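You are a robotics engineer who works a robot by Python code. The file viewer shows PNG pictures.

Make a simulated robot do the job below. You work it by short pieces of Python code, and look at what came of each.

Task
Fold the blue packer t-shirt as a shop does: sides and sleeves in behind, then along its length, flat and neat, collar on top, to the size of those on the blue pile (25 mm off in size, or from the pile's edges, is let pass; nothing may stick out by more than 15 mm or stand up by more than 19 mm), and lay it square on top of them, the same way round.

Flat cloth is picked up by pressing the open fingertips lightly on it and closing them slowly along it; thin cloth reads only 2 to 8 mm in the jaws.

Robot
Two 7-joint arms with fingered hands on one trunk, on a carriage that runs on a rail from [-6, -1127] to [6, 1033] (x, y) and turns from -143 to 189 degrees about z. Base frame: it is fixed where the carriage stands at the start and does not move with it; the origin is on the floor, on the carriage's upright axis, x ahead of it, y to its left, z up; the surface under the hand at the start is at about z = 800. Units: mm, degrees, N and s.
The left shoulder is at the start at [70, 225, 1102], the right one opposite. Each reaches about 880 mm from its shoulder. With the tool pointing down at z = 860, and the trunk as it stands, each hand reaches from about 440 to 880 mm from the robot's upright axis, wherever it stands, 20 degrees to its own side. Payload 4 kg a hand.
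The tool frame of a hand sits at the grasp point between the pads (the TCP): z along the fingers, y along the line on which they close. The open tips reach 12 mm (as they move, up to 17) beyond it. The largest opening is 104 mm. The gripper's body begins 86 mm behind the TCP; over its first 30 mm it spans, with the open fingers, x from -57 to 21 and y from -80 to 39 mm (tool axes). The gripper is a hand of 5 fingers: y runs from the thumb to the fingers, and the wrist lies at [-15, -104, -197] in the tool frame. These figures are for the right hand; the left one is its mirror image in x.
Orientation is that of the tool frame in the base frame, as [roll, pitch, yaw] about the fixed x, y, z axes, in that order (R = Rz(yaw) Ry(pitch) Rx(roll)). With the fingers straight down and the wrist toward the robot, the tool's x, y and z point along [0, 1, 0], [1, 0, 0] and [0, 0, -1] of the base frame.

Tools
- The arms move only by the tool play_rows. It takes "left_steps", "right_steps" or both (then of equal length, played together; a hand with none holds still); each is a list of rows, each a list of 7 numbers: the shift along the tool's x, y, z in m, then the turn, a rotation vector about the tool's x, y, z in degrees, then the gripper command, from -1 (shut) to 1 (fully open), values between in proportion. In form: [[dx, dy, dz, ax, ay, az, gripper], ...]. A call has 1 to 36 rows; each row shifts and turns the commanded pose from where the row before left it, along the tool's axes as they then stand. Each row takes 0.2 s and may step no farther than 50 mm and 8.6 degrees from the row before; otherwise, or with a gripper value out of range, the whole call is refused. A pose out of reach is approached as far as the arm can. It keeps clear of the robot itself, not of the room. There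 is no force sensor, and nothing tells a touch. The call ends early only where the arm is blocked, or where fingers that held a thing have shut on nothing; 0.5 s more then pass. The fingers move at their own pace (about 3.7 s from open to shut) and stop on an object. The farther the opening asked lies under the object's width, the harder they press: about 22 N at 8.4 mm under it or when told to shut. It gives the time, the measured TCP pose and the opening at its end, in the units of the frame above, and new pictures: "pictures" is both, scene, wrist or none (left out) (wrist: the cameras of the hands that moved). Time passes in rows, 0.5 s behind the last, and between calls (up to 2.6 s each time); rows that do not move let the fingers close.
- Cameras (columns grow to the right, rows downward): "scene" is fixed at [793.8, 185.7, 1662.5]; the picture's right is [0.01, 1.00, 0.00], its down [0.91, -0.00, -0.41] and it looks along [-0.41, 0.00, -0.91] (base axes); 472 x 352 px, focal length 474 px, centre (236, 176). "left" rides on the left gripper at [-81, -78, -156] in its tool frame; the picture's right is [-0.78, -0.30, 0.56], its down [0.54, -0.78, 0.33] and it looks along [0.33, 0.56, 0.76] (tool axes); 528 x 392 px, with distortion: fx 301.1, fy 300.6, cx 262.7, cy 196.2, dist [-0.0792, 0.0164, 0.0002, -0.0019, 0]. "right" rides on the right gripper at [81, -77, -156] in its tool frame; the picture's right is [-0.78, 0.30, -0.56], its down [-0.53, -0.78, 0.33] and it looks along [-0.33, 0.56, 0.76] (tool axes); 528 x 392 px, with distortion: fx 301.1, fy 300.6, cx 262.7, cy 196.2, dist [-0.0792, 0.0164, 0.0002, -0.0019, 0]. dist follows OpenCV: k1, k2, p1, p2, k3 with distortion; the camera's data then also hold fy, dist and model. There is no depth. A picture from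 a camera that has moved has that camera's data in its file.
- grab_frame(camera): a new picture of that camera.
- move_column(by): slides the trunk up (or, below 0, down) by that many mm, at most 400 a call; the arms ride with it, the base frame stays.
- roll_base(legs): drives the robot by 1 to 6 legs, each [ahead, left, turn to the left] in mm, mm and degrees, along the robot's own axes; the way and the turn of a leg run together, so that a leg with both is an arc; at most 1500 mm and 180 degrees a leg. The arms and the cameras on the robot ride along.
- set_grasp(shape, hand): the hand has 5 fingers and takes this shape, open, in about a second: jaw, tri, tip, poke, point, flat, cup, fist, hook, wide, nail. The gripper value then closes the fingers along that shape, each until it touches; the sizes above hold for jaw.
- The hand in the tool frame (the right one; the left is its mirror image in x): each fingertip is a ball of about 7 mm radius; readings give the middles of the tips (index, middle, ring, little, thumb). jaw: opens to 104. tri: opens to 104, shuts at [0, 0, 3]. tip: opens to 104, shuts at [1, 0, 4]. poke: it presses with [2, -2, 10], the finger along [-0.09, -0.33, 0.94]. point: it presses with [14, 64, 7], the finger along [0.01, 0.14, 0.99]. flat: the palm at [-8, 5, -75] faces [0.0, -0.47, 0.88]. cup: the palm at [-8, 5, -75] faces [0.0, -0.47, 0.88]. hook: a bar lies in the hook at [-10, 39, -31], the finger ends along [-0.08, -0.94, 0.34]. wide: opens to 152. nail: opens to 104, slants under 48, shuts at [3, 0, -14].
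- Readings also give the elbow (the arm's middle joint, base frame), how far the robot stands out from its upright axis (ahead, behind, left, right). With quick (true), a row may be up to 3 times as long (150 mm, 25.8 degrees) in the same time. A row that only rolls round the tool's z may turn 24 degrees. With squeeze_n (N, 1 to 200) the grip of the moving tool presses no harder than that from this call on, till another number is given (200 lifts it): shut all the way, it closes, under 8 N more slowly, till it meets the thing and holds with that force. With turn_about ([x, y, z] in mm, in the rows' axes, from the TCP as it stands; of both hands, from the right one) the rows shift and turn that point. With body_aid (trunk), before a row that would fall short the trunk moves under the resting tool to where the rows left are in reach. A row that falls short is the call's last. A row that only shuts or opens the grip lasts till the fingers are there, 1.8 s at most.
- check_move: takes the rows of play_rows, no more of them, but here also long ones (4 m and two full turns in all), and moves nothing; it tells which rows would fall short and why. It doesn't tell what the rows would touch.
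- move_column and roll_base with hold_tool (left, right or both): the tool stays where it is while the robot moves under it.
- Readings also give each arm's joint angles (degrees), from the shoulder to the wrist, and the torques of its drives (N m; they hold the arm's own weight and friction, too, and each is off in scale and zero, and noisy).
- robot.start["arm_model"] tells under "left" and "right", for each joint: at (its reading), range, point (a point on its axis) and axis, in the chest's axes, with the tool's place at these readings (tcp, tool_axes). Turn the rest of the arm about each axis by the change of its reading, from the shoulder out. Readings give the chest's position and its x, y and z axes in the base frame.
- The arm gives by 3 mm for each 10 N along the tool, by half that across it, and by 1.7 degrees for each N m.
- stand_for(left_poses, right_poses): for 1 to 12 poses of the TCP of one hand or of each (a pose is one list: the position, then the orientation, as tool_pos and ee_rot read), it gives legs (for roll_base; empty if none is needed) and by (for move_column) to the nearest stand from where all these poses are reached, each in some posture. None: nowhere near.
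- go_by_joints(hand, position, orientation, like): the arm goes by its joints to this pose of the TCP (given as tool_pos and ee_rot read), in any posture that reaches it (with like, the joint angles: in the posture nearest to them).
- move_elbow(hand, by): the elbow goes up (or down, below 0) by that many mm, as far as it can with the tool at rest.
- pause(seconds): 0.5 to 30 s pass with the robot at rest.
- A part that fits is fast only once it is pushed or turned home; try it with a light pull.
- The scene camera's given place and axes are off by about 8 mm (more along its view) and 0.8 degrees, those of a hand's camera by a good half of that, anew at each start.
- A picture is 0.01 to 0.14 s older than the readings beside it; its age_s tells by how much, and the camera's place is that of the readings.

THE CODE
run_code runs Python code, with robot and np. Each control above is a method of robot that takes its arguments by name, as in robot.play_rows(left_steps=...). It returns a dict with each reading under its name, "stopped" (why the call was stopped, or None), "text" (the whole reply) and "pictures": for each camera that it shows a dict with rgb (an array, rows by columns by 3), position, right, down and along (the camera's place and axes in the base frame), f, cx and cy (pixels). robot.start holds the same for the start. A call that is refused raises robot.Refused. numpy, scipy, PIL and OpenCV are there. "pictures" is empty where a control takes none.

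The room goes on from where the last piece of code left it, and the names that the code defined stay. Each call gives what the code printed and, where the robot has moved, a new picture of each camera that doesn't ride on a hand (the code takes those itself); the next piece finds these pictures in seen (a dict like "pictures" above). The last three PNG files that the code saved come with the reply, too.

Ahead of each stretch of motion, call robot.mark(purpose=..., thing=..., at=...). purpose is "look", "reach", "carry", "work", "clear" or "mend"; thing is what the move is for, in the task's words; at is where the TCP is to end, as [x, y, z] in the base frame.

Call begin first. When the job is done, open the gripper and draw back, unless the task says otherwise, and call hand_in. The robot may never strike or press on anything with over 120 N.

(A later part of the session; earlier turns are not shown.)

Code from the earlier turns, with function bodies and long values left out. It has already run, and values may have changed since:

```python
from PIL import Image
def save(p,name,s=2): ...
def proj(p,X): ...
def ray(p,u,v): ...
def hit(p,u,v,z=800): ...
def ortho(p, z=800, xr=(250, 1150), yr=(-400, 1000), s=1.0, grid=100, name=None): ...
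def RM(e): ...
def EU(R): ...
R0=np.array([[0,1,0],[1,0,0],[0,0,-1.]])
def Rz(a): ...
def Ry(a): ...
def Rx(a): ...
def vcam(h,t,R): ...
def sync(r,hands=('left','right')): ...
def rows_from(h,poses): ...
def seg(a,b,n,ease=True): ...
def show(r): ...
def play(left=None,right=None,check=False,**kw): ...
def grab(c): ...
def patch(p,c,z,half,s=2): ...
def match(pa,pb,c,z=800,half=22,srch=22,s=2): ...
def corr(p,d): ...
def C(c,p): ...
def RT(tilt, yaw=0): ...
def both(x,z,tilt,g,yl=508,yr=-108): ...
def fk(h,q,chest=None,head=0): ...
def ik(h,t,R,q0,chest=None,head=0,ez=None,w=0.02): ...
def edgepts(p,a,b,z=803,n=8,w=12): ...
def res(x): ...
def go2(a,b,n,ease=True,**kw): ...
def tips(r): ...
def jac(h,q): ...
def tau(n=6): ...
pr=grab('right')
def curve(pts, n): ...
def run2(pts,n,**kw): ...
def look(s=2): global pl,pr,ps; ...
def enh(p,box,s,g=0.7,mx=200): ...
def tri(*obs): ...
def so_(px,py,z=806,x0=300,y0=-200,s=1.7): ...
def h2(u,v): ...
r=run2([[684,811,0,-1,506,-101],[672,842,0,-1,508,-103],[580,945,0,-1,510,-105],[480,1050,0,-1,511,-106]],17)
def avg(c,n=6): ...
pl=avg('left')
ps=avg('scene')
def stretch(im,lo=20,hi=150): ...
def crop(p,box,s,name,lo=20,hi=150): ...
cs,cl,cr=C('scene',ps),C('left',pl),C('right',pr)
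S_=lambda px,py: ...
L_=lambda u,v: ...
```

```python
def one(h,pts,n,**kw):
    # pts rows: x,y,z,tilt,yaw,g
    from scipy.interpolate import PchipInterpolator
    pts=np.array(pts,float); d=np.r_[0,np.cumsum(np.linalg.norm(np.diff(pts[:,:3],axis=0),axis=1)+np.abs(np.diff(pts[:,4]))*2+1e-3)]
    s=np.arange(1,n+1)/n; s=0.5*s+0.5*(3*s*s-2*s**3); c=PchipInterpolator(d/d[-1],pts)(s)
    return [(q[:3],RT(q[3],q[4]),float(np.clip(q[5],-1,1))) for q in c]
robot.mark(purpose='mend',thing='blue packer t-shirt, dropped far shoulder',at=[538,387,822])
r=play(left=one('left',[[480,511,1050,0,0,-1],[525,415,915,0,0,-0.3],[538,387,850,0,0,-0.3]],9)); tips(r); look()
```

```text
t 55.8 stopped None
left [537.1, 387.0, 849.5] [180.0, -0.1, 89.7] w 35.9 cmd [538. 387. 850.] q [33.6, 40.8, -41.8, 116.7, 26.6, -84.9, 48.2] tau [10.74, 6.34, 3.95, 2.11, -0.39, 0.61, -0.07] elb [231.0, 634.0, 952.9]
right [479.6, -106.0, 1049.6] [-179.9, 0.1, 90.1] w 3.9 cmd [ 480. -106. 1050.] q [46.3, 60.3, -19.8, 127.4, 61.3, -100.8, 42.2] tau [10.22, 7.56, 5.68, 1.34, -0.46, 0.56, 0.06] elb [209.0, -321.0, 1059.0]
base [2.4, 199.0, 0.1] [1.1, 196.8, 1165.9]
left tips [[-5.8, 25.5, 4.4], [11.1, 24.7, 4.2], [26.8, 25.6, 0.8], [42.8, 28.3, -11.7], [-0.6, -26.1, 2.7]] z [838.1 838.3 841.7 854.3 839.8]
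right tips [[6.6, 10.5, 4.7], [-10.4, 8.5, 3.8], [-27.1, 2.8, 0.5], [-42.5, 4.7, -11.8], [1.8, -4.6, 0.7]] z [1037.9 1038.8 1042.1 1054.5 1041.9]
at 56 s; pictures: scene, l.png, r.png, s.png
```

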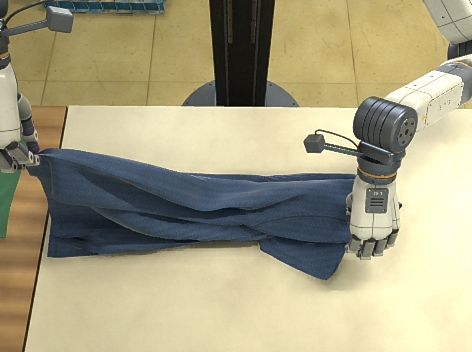

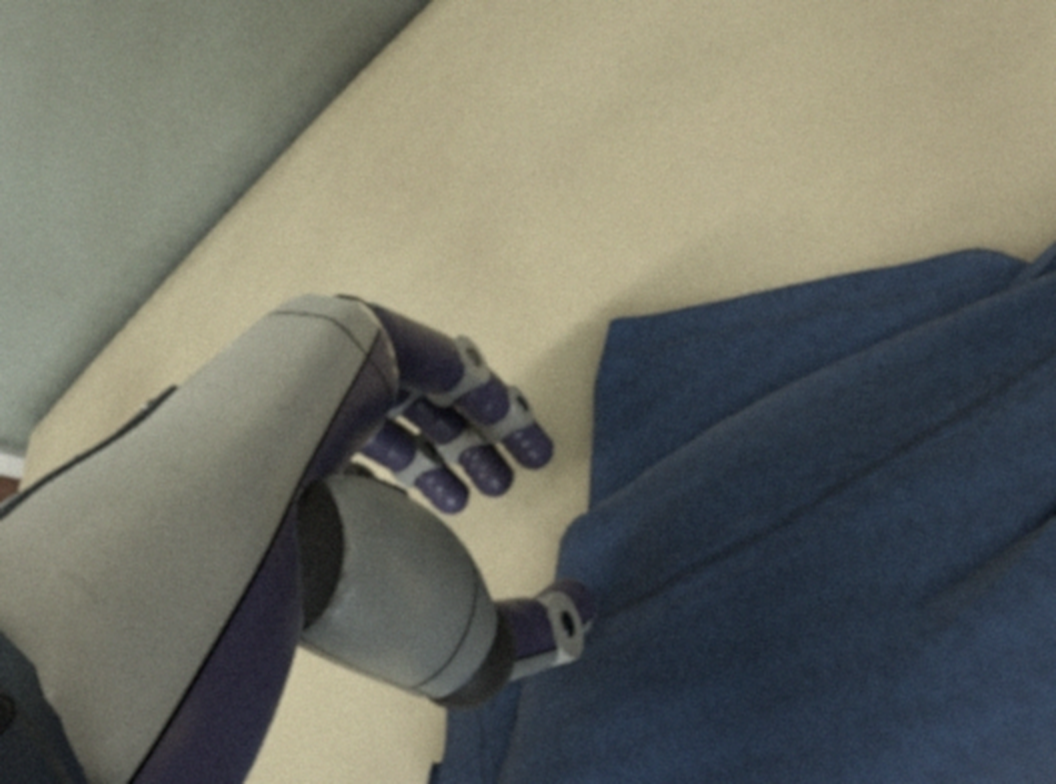

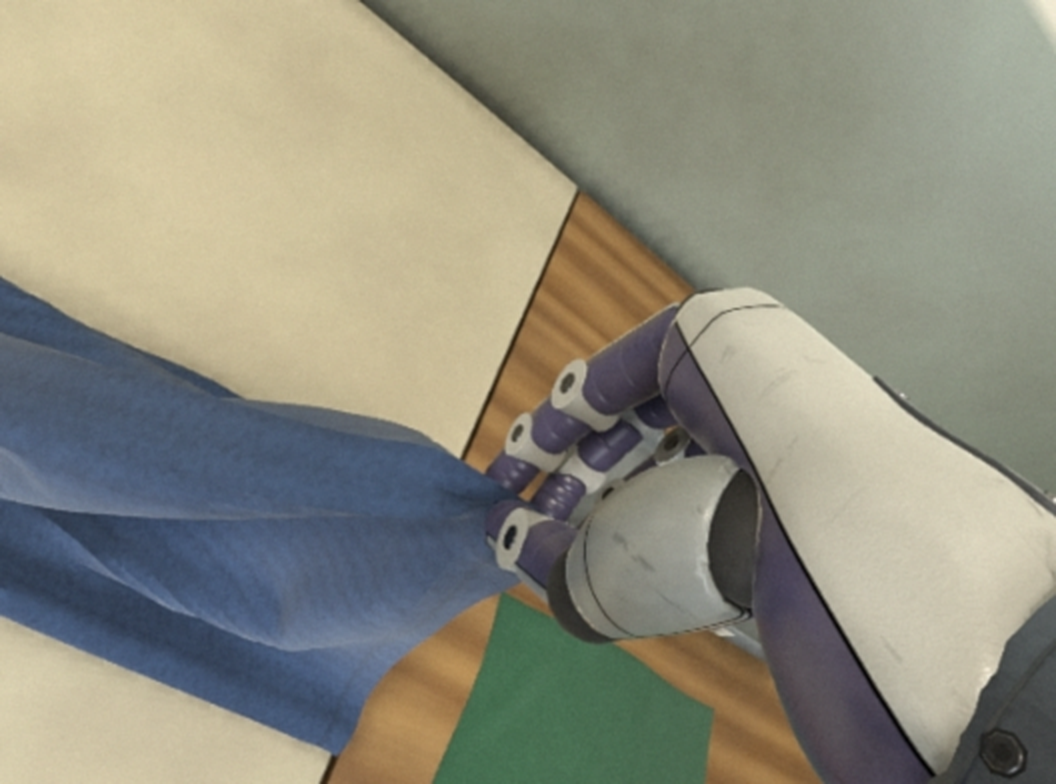

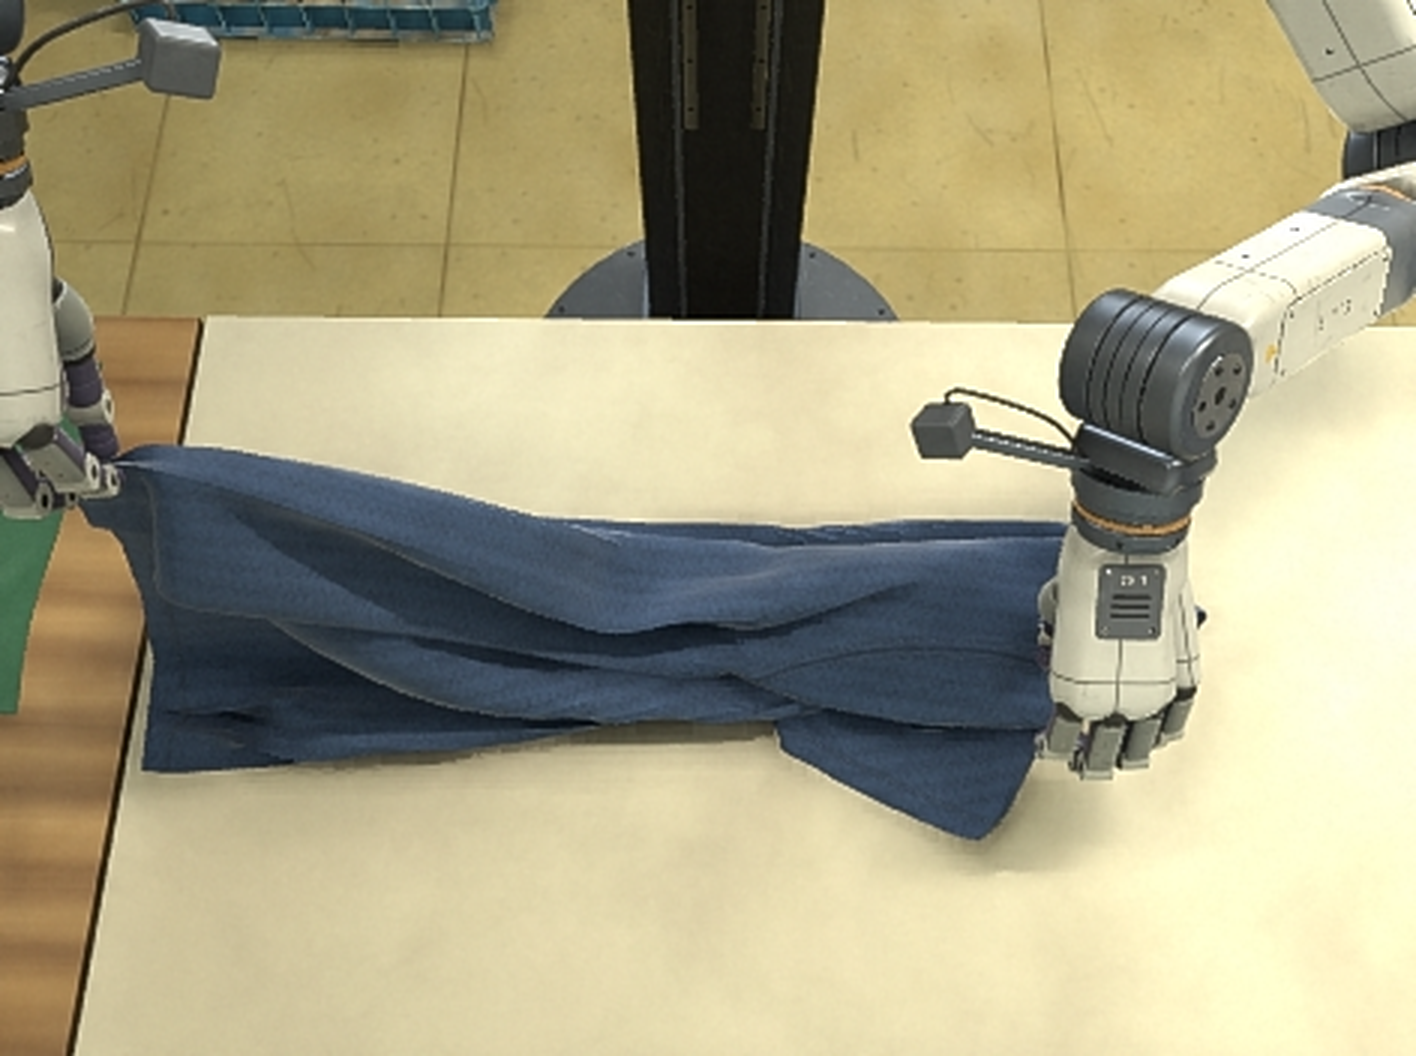

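```python
pth=one('left',[[538,387,850,0,0,-0.3],[535,388,830,0,0,-0.3],[535,388,819,0,0,-0.3]],4)
pth+=[(np.array([535,388,819.]),R0,float(g)) for g in list(np.linspace(-0.3,-1,8)[1:])+[-1,-1,-1]]
r=play(left=pth); tips(r)
r=play(left=one('left',[[535,388,819,0,0,-1],[548,392,858,0,0,-1]],4)); tips(r); look()
```

```text
t 60.3 stopped None
left [534.5, 388.2, 819.1] [179.9, -0.1, 89.8] w 3.5 cmd [535. 388. 819.] q [30.7, 41.3, -43.5, 114.9, 23.9, -80.3, 49.2] tau [10.66, 7.05, 3.93, 2.37, -0.3, 0.46, -0.12] elb [220.0, 635.0, 947.0]
right [479.4, -106.1, 1049.7] [-179.9, 0.0, 90.1] w 3.9 cmd [ 480. -106. 1050.] q [46.1, 60.3, -19.8, 127.5, 61.2, -100.7, 42.2] tau [10.82, 6.76, 5.22, 1.35, -0.45, 0.51, 0.02] elb [209.0, -321.0, 1060.0]
base [2.4, 199.0, 0.1] [1.0, 196.7, 1166.8]
left tips [[-7.7, 11.1, 4.8], [10.0, 4.4, 0.7], [28.2, 4.5, 0.8], [42.2, 6.3, -12.0], [0.0, -0.2, -1.1]] z [807.3 811.4 811.4 824.2 813.2]
right tips [[6.6, 10.5, 4.7], [-10.4, 8.5, 3.8], [-27.1, 2.8, 0.5], [-42.5, 4.7, -11.8], [1.8, -4.6, 0.7]] z [1038.  1038.9 1042.2 1054.5 1042. ]
t 61.6 stopped None
left [547.0, 392.0, 857.6] [179.9, -0.1, 89.7] w 0.5 cmd [548. 392. 858.] q [35.2, 41.0, -41.5, 115.2, 28.2, -84.7, 47.1] tau [11.45, 7.57, 4.39, 2.35, -0.28, 0.42, -0.1] elb [237.0, 634.0, 959.0]
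right [479.5, -106.1, 1049.6] [-179.9, 0.1, 90.1] w 3.9 cmd [ 480. -106. 1050.] q [46.1, 60.3, -19.8, 127.5, 61.2, -100.7, 42.2] tau [10.64, 6.97, 4.87, 0.94, -0.55, 0.54, 0.1] elb [209.0, -321.0, 1060.0]
base [2.4, 199.0, 0.1] [1.0, 196.7, 1166.8]
left tips [[-9.4, 9.2, 3.7], [11.0, 4.7, 2.0], [27.9, 1.5, 0.8], [43.1, 3.9, -12.2], [0.6, 1.0, -0.9]] z [846.9 848.6 849.9 862.9 851.5]
right tips [[6.6, 10.5, 4.7], [-10.4, 8.5, 3.8], [-27.1, 2.8, 0.5], [-42.5, 4.7, -11.8], [1.8, -4.6, 0.7]] z [1037.9 1038.8 1042.1 1054.5 1041.9]
at 62 s; pictures: scene, l.png, r.png, s.png
```

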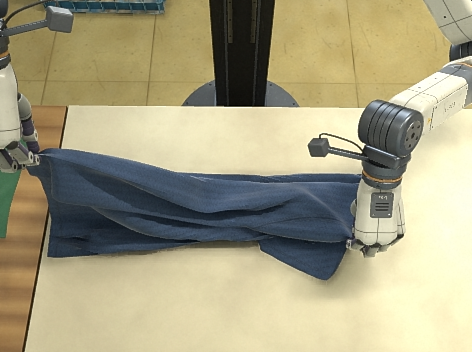

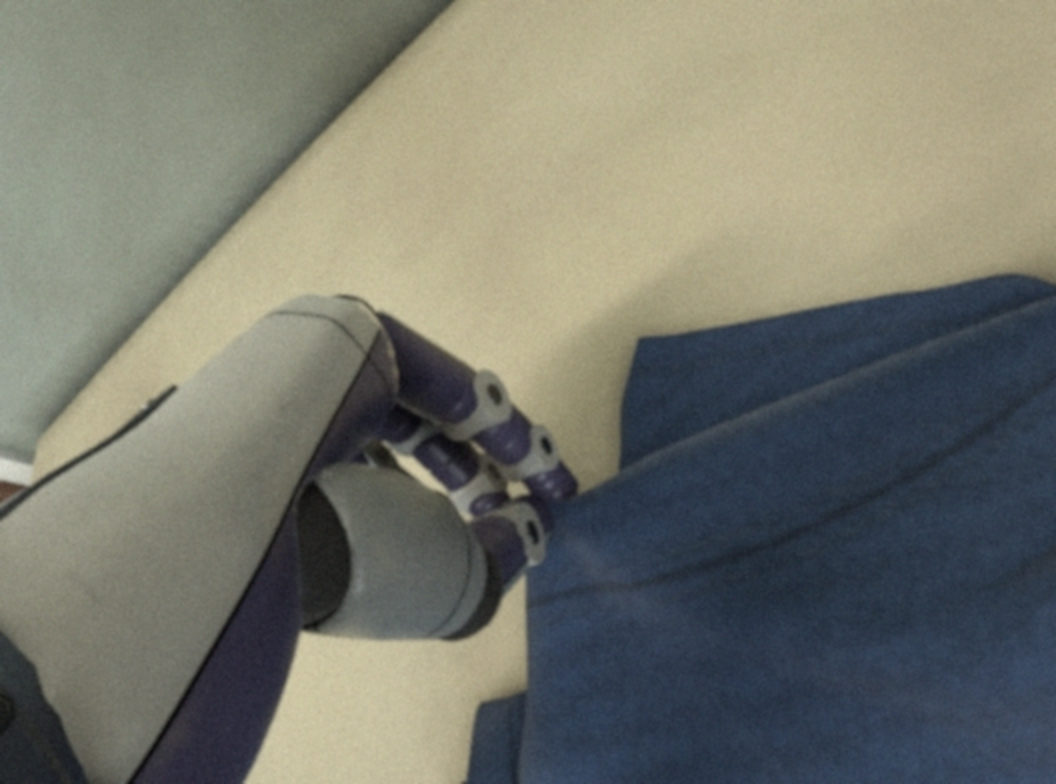

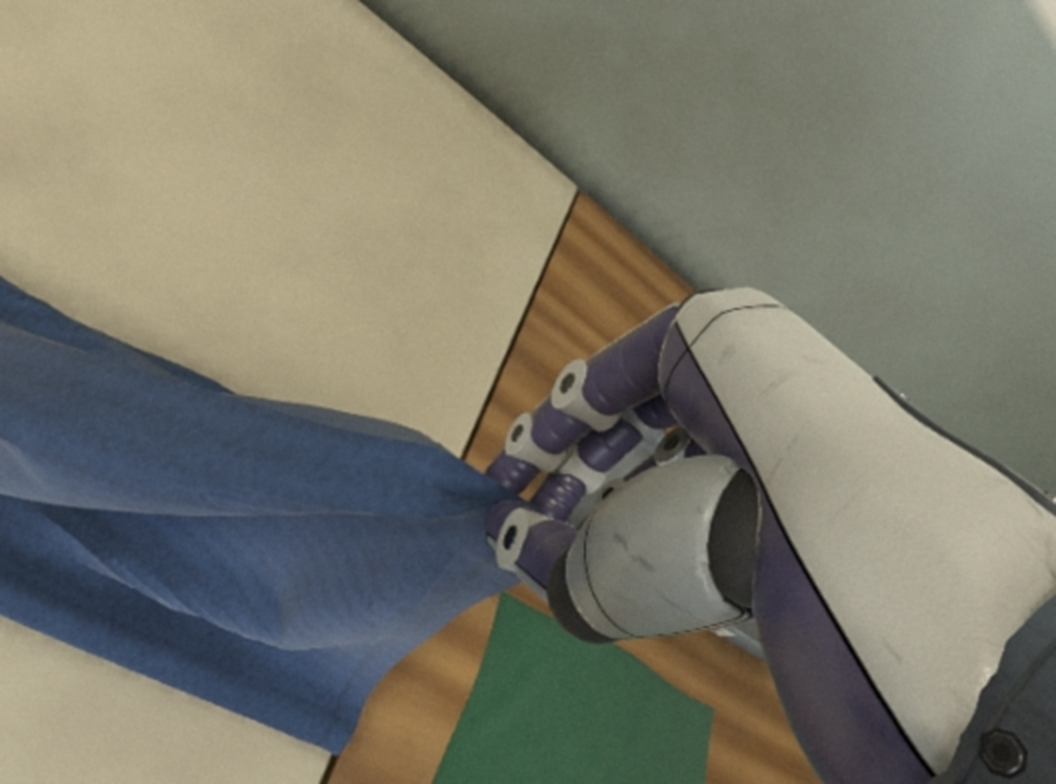

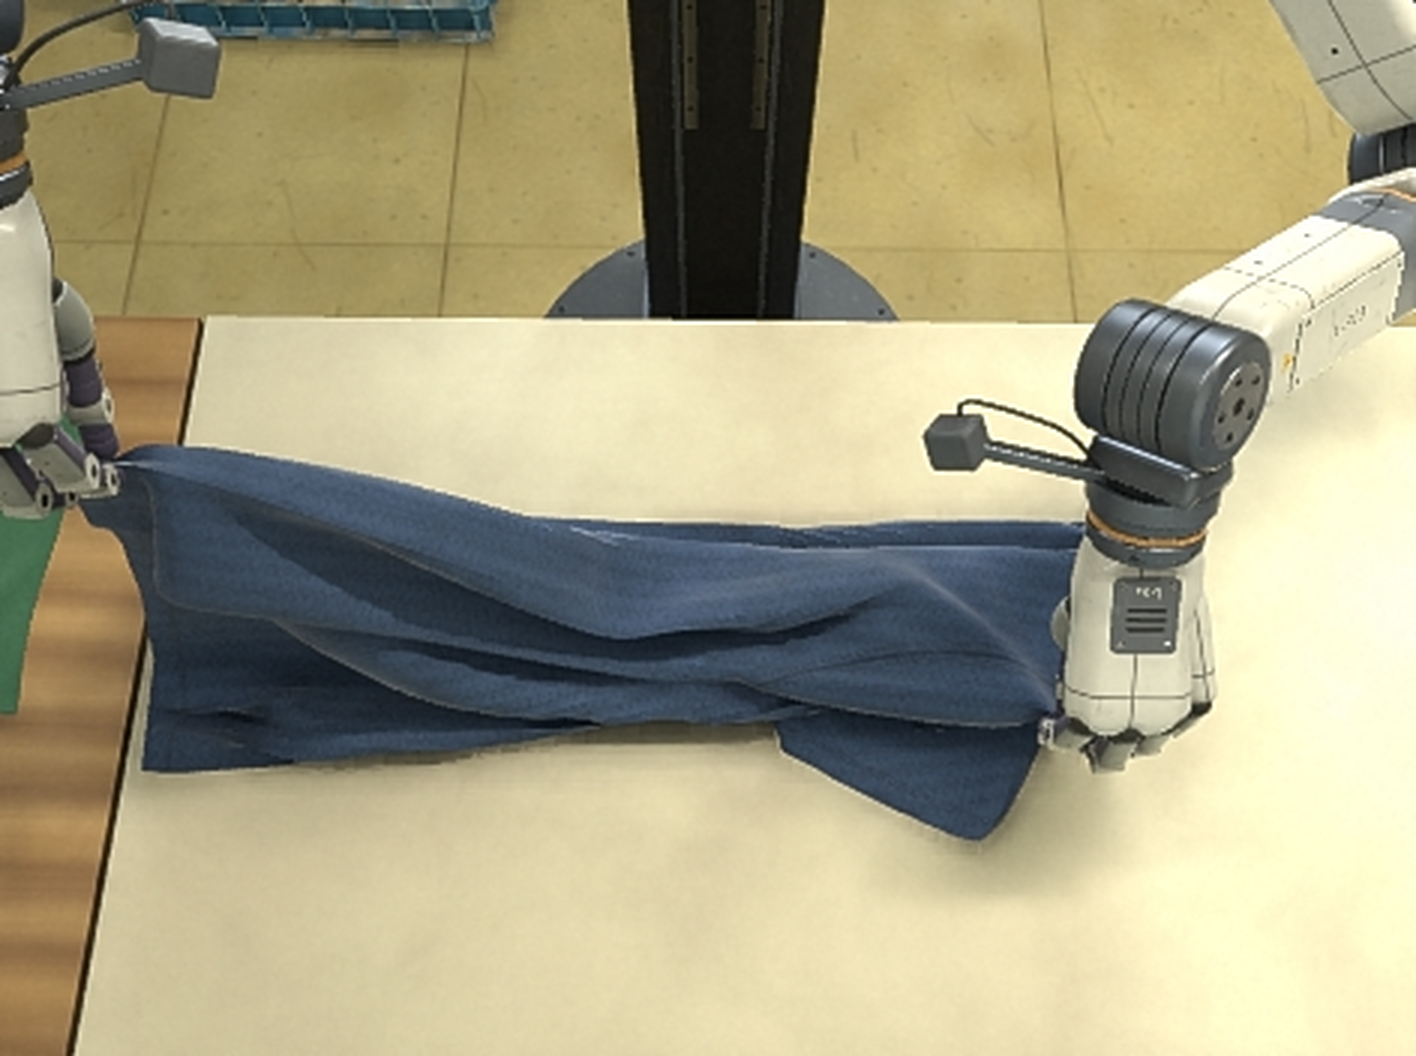

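```python
robot.mark(purpose='mend',thing='blue packer t-shirt: spread the fallen far side',at=[672,-125,880])
r=play(left=one('left',[[548,392,858,0,0,-1],[630,415,885,0,0,-1],[715,432,862,0,0,-1]],14),
       right=one('right',[[480,-106,1050,0,0,-1],[600,-118,985,8,0,-1],[674,-122,882,15,0,-1]],14)); look()
```

```text
t 65.0 stopped None
left [714.5, 431.9, 862.4] [179.9, -0.2, 89.8] w 0.5 cmd [715. 432. 862.] q [52.9, 29.1, -42.3, 74.5, 34.1, -70.6, 27.5] tau [16.48, 4.95, 3.78, 2.79, -0.1, 0.78, -0.07] elb [323.0, 575.0, 995.0]
right [672.8, -122.1, 881.1] [165.2, 0.1, 90.0] w 3.7 cmd [ 674. -122.  882.] q [36.2, 43.9, -31.0, 94.0, 30.7, -58.4, 29.3] tau [14.07, 6.01, 5.89, 4.91, -0.39, 0.98, -0.09] elb [233.0, -257.0, 973.0]
base [2.4, 199.0, 0.1] [0.8, 196.7, 1166.8]
at 65 s; pictures: scene, l.png, r.png, s.png
```

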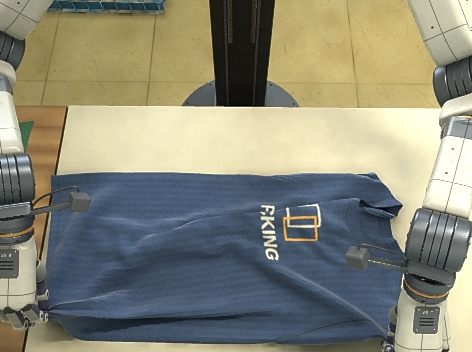

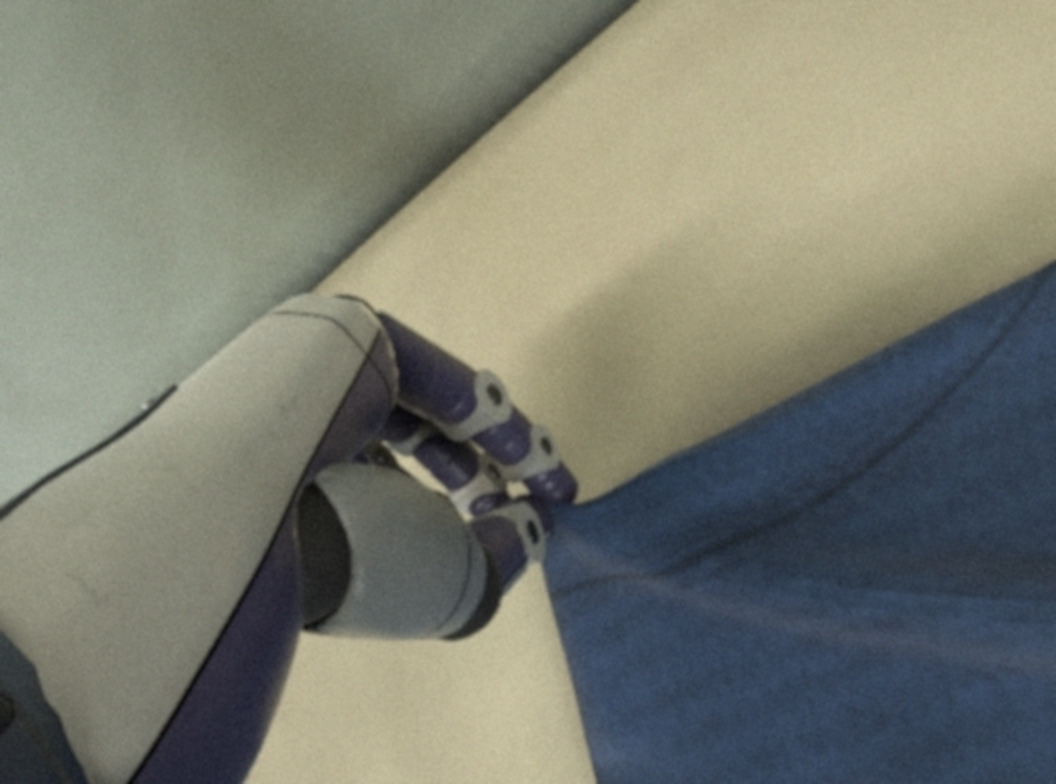

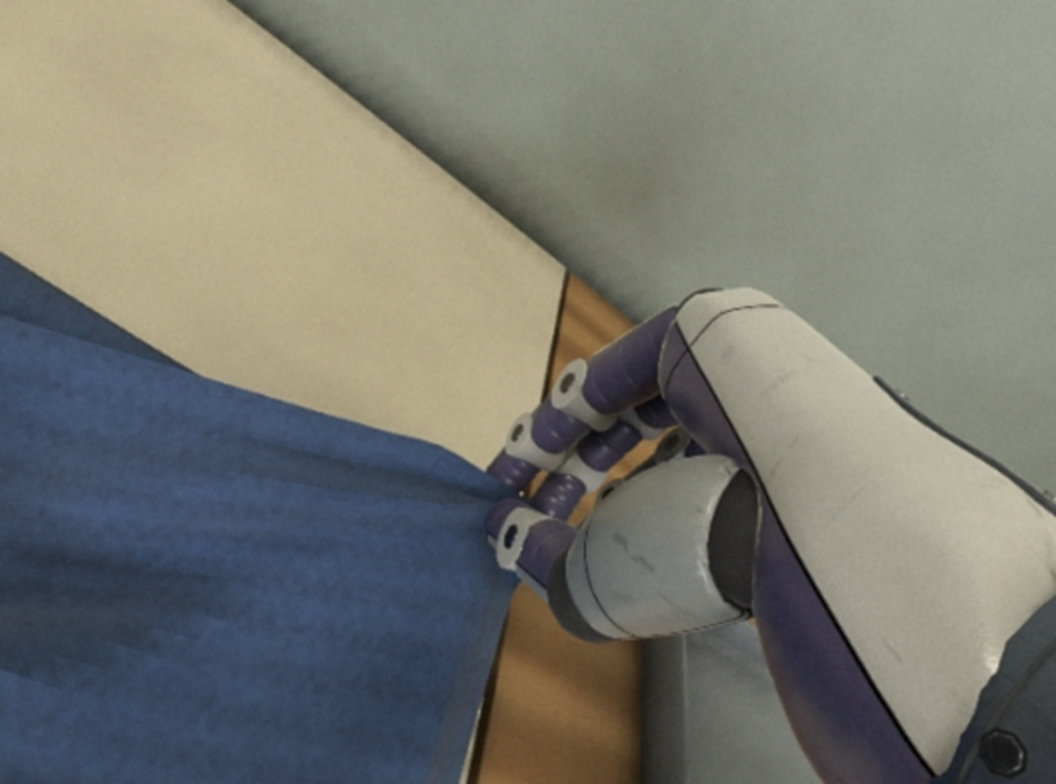

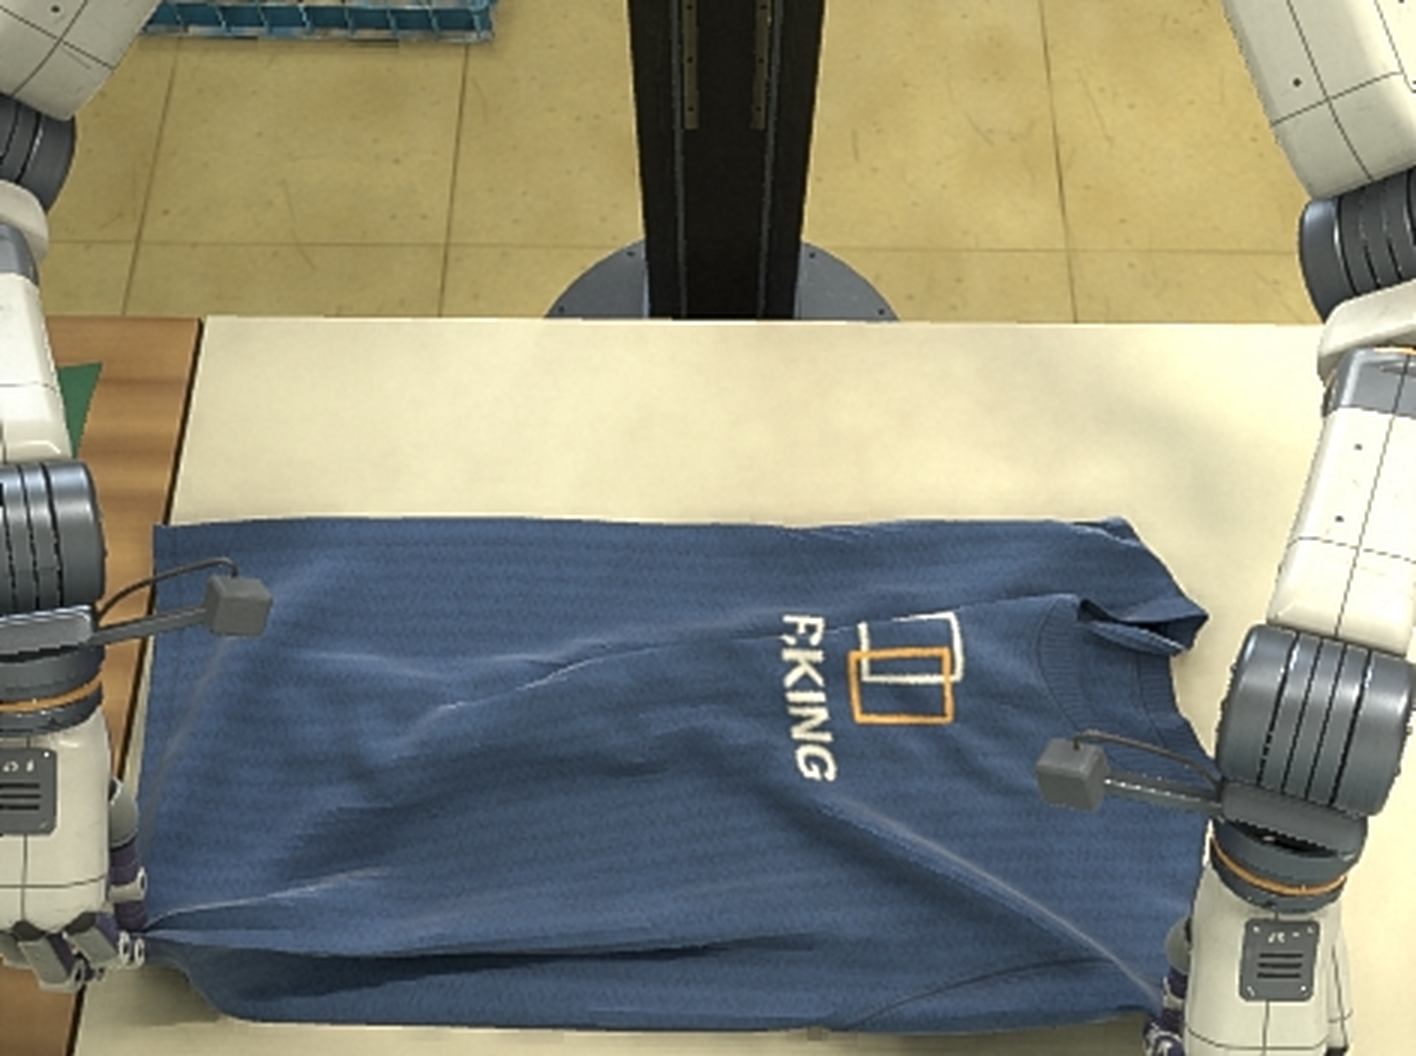

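```python
ps=avg('scene'); crop(ps,(20,280,170,352),9,'s.png',15,130)
cs=C('scene',ps)
for uv in [(230,1018),(190,985),(500,1020),(850,1030)]:
    print([np.round(hit(cs,uv[0]/3,uv[1]/3,z)).tolist() for z in (805,825,850)])
```

```text
[[717.0, -84.0, 805.0], [718.0, -78.0, 825.0], [721.0, -70.0, 850.0]]
[[699.0, -110.0, 805.0], [701.0, -103.0, 825.0], [704.0, -94.0, 850.0]]
[[716.0, 69.0, 805.0], [718.0, 72.0, 825.0], [720.0, 75.0, 850.0]]
[[720.0, 267.0, 805.0], [722.0, 266.0, 825.0], [724.0, 263.0, 850.0]]
at 65 s; pictures: s.png
```

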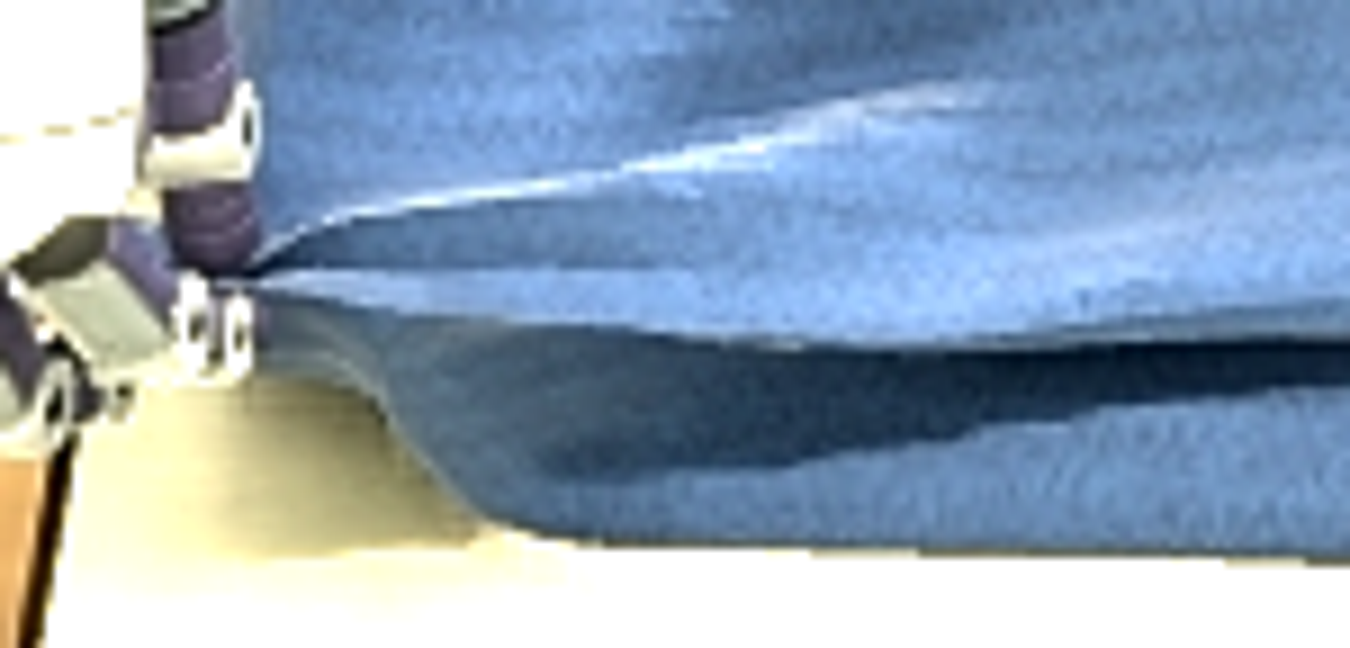

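```python
pth=one('right',[[674,-122,882,15,0,-1],[664,-122,852,18,0,-1],[630,-122,830,20,0,-1]],6)
pth+=[(np.array([630,-122,z],float),RT(20),g) for z,g in [(830,-0.8),(831,-0.6),(833,-0.4),(838,-0.3)]]
pth+=one('right',[[630,-122,838,20,0,-0.3],[632,-130,870,12,0,-0.3],[660,-135,900,0,0,-0.3]],5)
r=play(right=pth); pr=avg('right',4); ps=avg('scene',4)
crop(ps,(20,240,200,352),7,'s.png',15,130); crop(pr,(0,60,330,392),3,'r.png',15,140)
```

```text
t 69.4 stopped None
left [714.3, 431.5, 862.1] [179.9, -0.1, 89.7] w 0.5 cmd [715. 432. 862.] q [52.9, 29.1, -42.3, 74.6, 34.1, -70.6, 27.5] tau [16.31, 4.86, 4.01, 2.58, -0.13, 0.75, -0.13] elb [323.0, 575.0, 995.0]
right [659.7, -135.6, 899.6] [-179.8, -0.1, 90.0] w 35.9 cmd [ 660. -135.  900.] q [46.7, 43.3, -33.5, 87.2, 43.2, -74.7, 22.4] tau [15.91, 5.59, 5.74, 4.82, -0.19, 0.73, 0.01] elb [267.0, -254.0, 1004.0]
base [2.4, 199.0, 0.1] [0.9, 196.7, 1166.5]
at 69 s; pictures: scene, s.png, r.png
```

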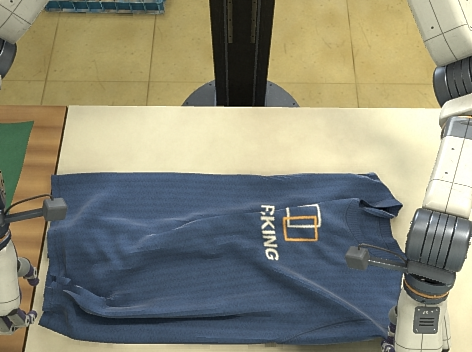

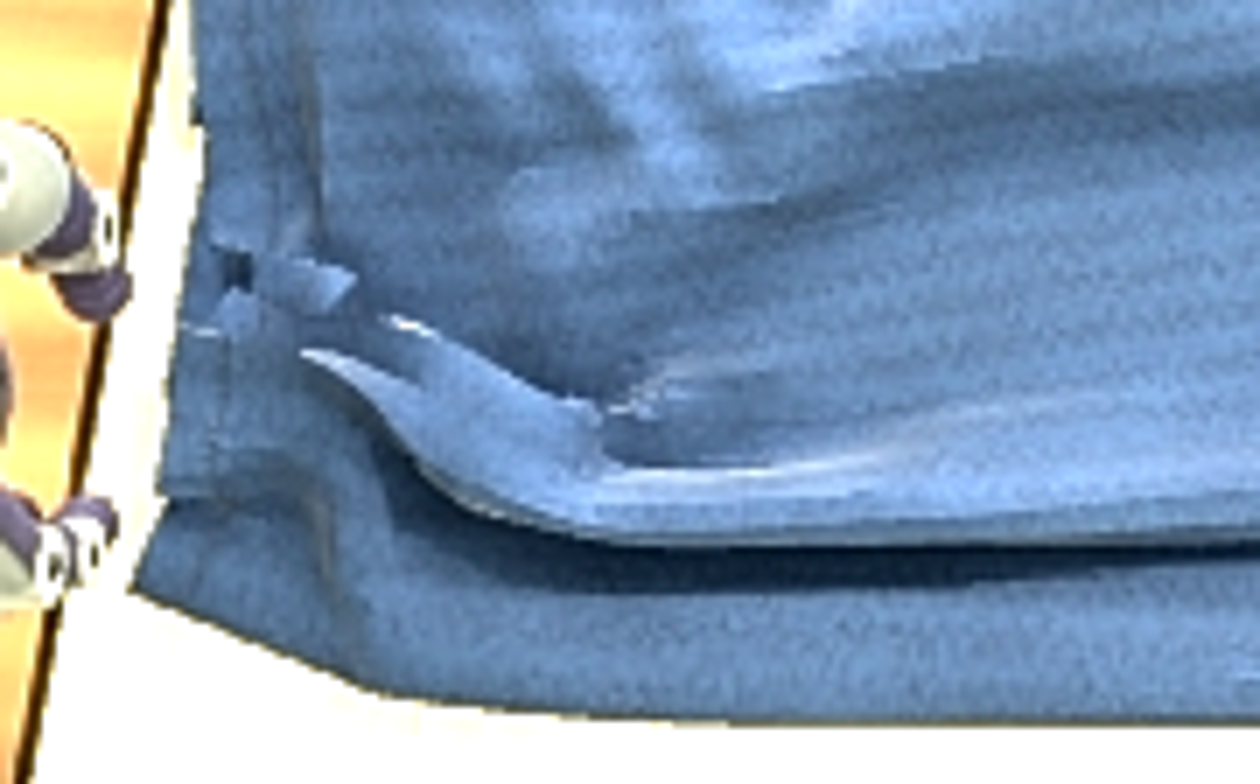

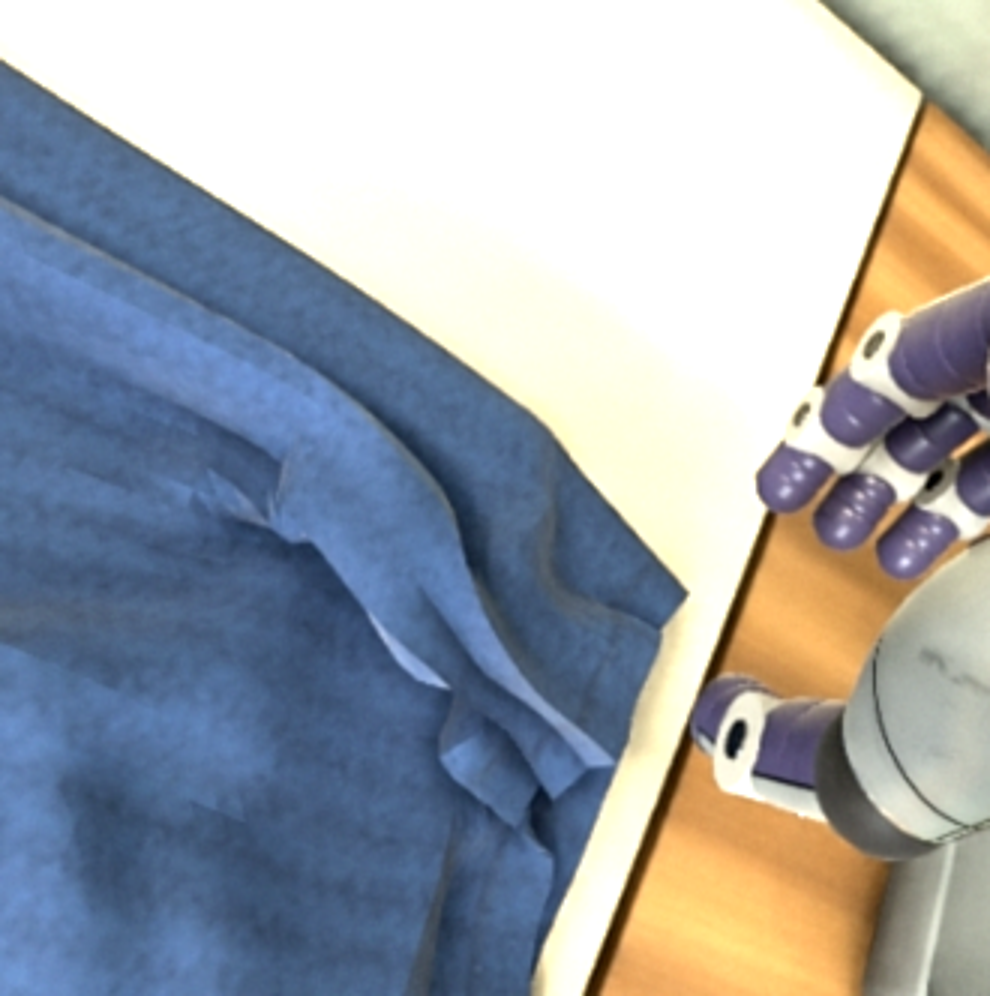

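```python
cs,cr=C('scene',ps),C('right',pr)
Sx=lambda u,v:(20+(u+.5)/7-.5,240+(v+.5)/7-.5); Rx_=lambda u,v:((u+.5)/3-.5,60+(v+.5)/3-.5)
for n,a,b in [('corner',(132,590),(688,595)),('notch',(165,497),(662,628)),('bend',(365,688),(535,415)),('ruck',(598,410),(272,527))]:
    print(n,tri((cs,*Sx(*a)),(cr,*Rx_(*b))))
a=stretch(ortho(cr,z=807,xr=(560,760),yr=(-190,20),s=3.3,grid=25),15,140); b=stretch(ortho(cs,z=807,xr=(560,760),yr=(-190,20),s=3.3,grid=25),15,140)
Image.fromarray(np.hstack([a,b])).save('r.png')
```

```text
corner (array([ 691.3, -157.2,  798.9]), np.float64(1.0))
notch (array([ 671.3, -146.4,  816.1]), np.float64(1.2))
bend (array([714. , -89.1, 808.5]), np.float64(2.7))
ruck (array([647.8, -43.8, 807. ]), np.float64(0.0))
at 69 s; pictures: r.png
```

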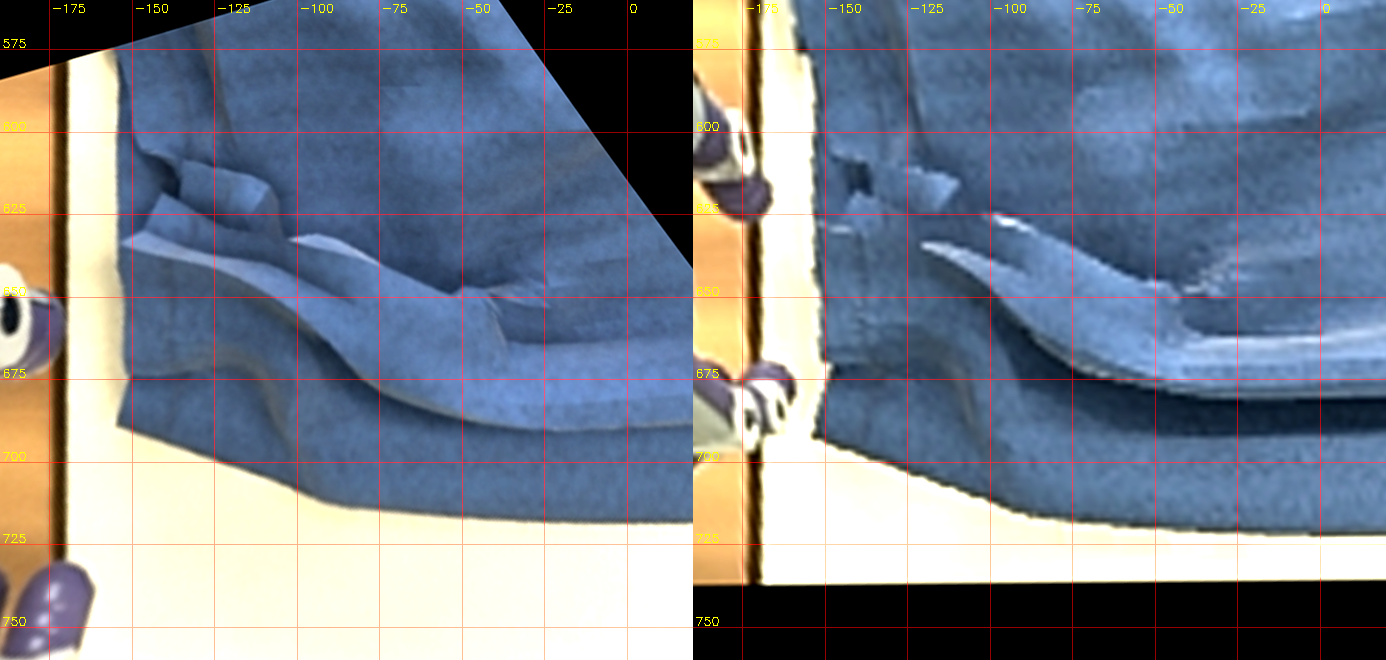

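```python
robot.mark(purpose='mend',thing='blue packer t-shirt, far hem corner',at=[685,-130,812])
pth=one('right',[[660,-135,900,0,0,-0.3],[684,-130,850,1,0,-0.15],[686,-130,812,1.5,0,-0.15]],7)
pth+=[(np.array([686,-130,812.]),RT(1.5),float(g)) for g in list(np.linspace(-0.15,-1,9)[1:])+[-1,-1,-1]]
r=play(right=pth); tips(r)
robot.mark(purpose='mend',thing='blue packer t-shirt: spread the far side flat',at=[765,-130,830])
r=play(left=one('left',[[715,432,862,0,0,-1],[745,436,855,0,0,-1],[772,440,842,0,0,-1]],9),
       right=one('right',[[686,-130,812,1.5,0,-1],[700,-130,840,0,0,-1],[765,-130,838,0,0,-1]],9)); look()
```

```text
t 74.3 stopped None
left [714.0, 431.7, 862.2] [179.9, -0.1, 89.8] w 0.5 cmd [715. 432. 862.] q [52.9, 29.1, -42.3, 74.6, 34.1, -70.6, 27.5] tau [16.58, 4.62, 3.91, 2.58, -0.17, 0.71, -0.11] elb [323.0, 575.0, 995.0]
right [685.1, -129.8, 812.7] [178.7, -0.2, 90.0] w 5.5 cmd [ 686. -130.  812.] q [42.5, 37.8, -35.6, 76.5, 38.0, -61.7, 20.1] tau [14.68, 5.79, 3.99, 4.72, -0.22, 0.35, 0.02] elb [268.0, -228.0, 974.0]
base [2.4, 199.0, 0.1] [0.5, 197.0, 1166.6]
left tips [[-9.4, 9.2, 3.7], [11.0, 4.7, 2.0], [27.9, 1.5, 0.8], [43.1, 3.9, -12.2], [1.5, 3.2, -1.2]] z [851.5 853.2 854.5 867.5 856.4]
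right tips [[5.9, 13.2, 4.5], [-11.1, 6.8, 2.3], [-27.1, 5.1, -0.3], [-42.2, 7.4, -12.1], [1.9, 0.4, -1.0]] z [801.5 803.5 806.  817.8 806.7]
t 77.5 stopped None
left [771.0, 439.6, 842.6] [179.9, -0.1, 89.8] w 0.5 cmd [772. 440. 842.] q [59.4, 21.3, -42.7, 52.8, 35.1, -61.3, 18.6] tau [18.07, 3.95, 3.14, 2.96, -0.08, 0.76, -0.11] elb [356.0, 532.0, 1016.0]
right [765.1, -131.3, 836.7] [-180.0, -0.2, 90.0] w 3.0 cmd [ 765. -130.  838.] q [58.1, 26.5, -37.0, 49.4, 40.1, -58.9, 7.9] tau [19.96, 2.76, 3.64, 6.0, -0.08, 0.75, 0.07] elb [341.0, -170.0, 1016.0]
base [2.4, 199.0, 0.1] [0.9, 196.7, 1166.6]
at 78 s; pictures: scene, l.png, r.png, s.png
```

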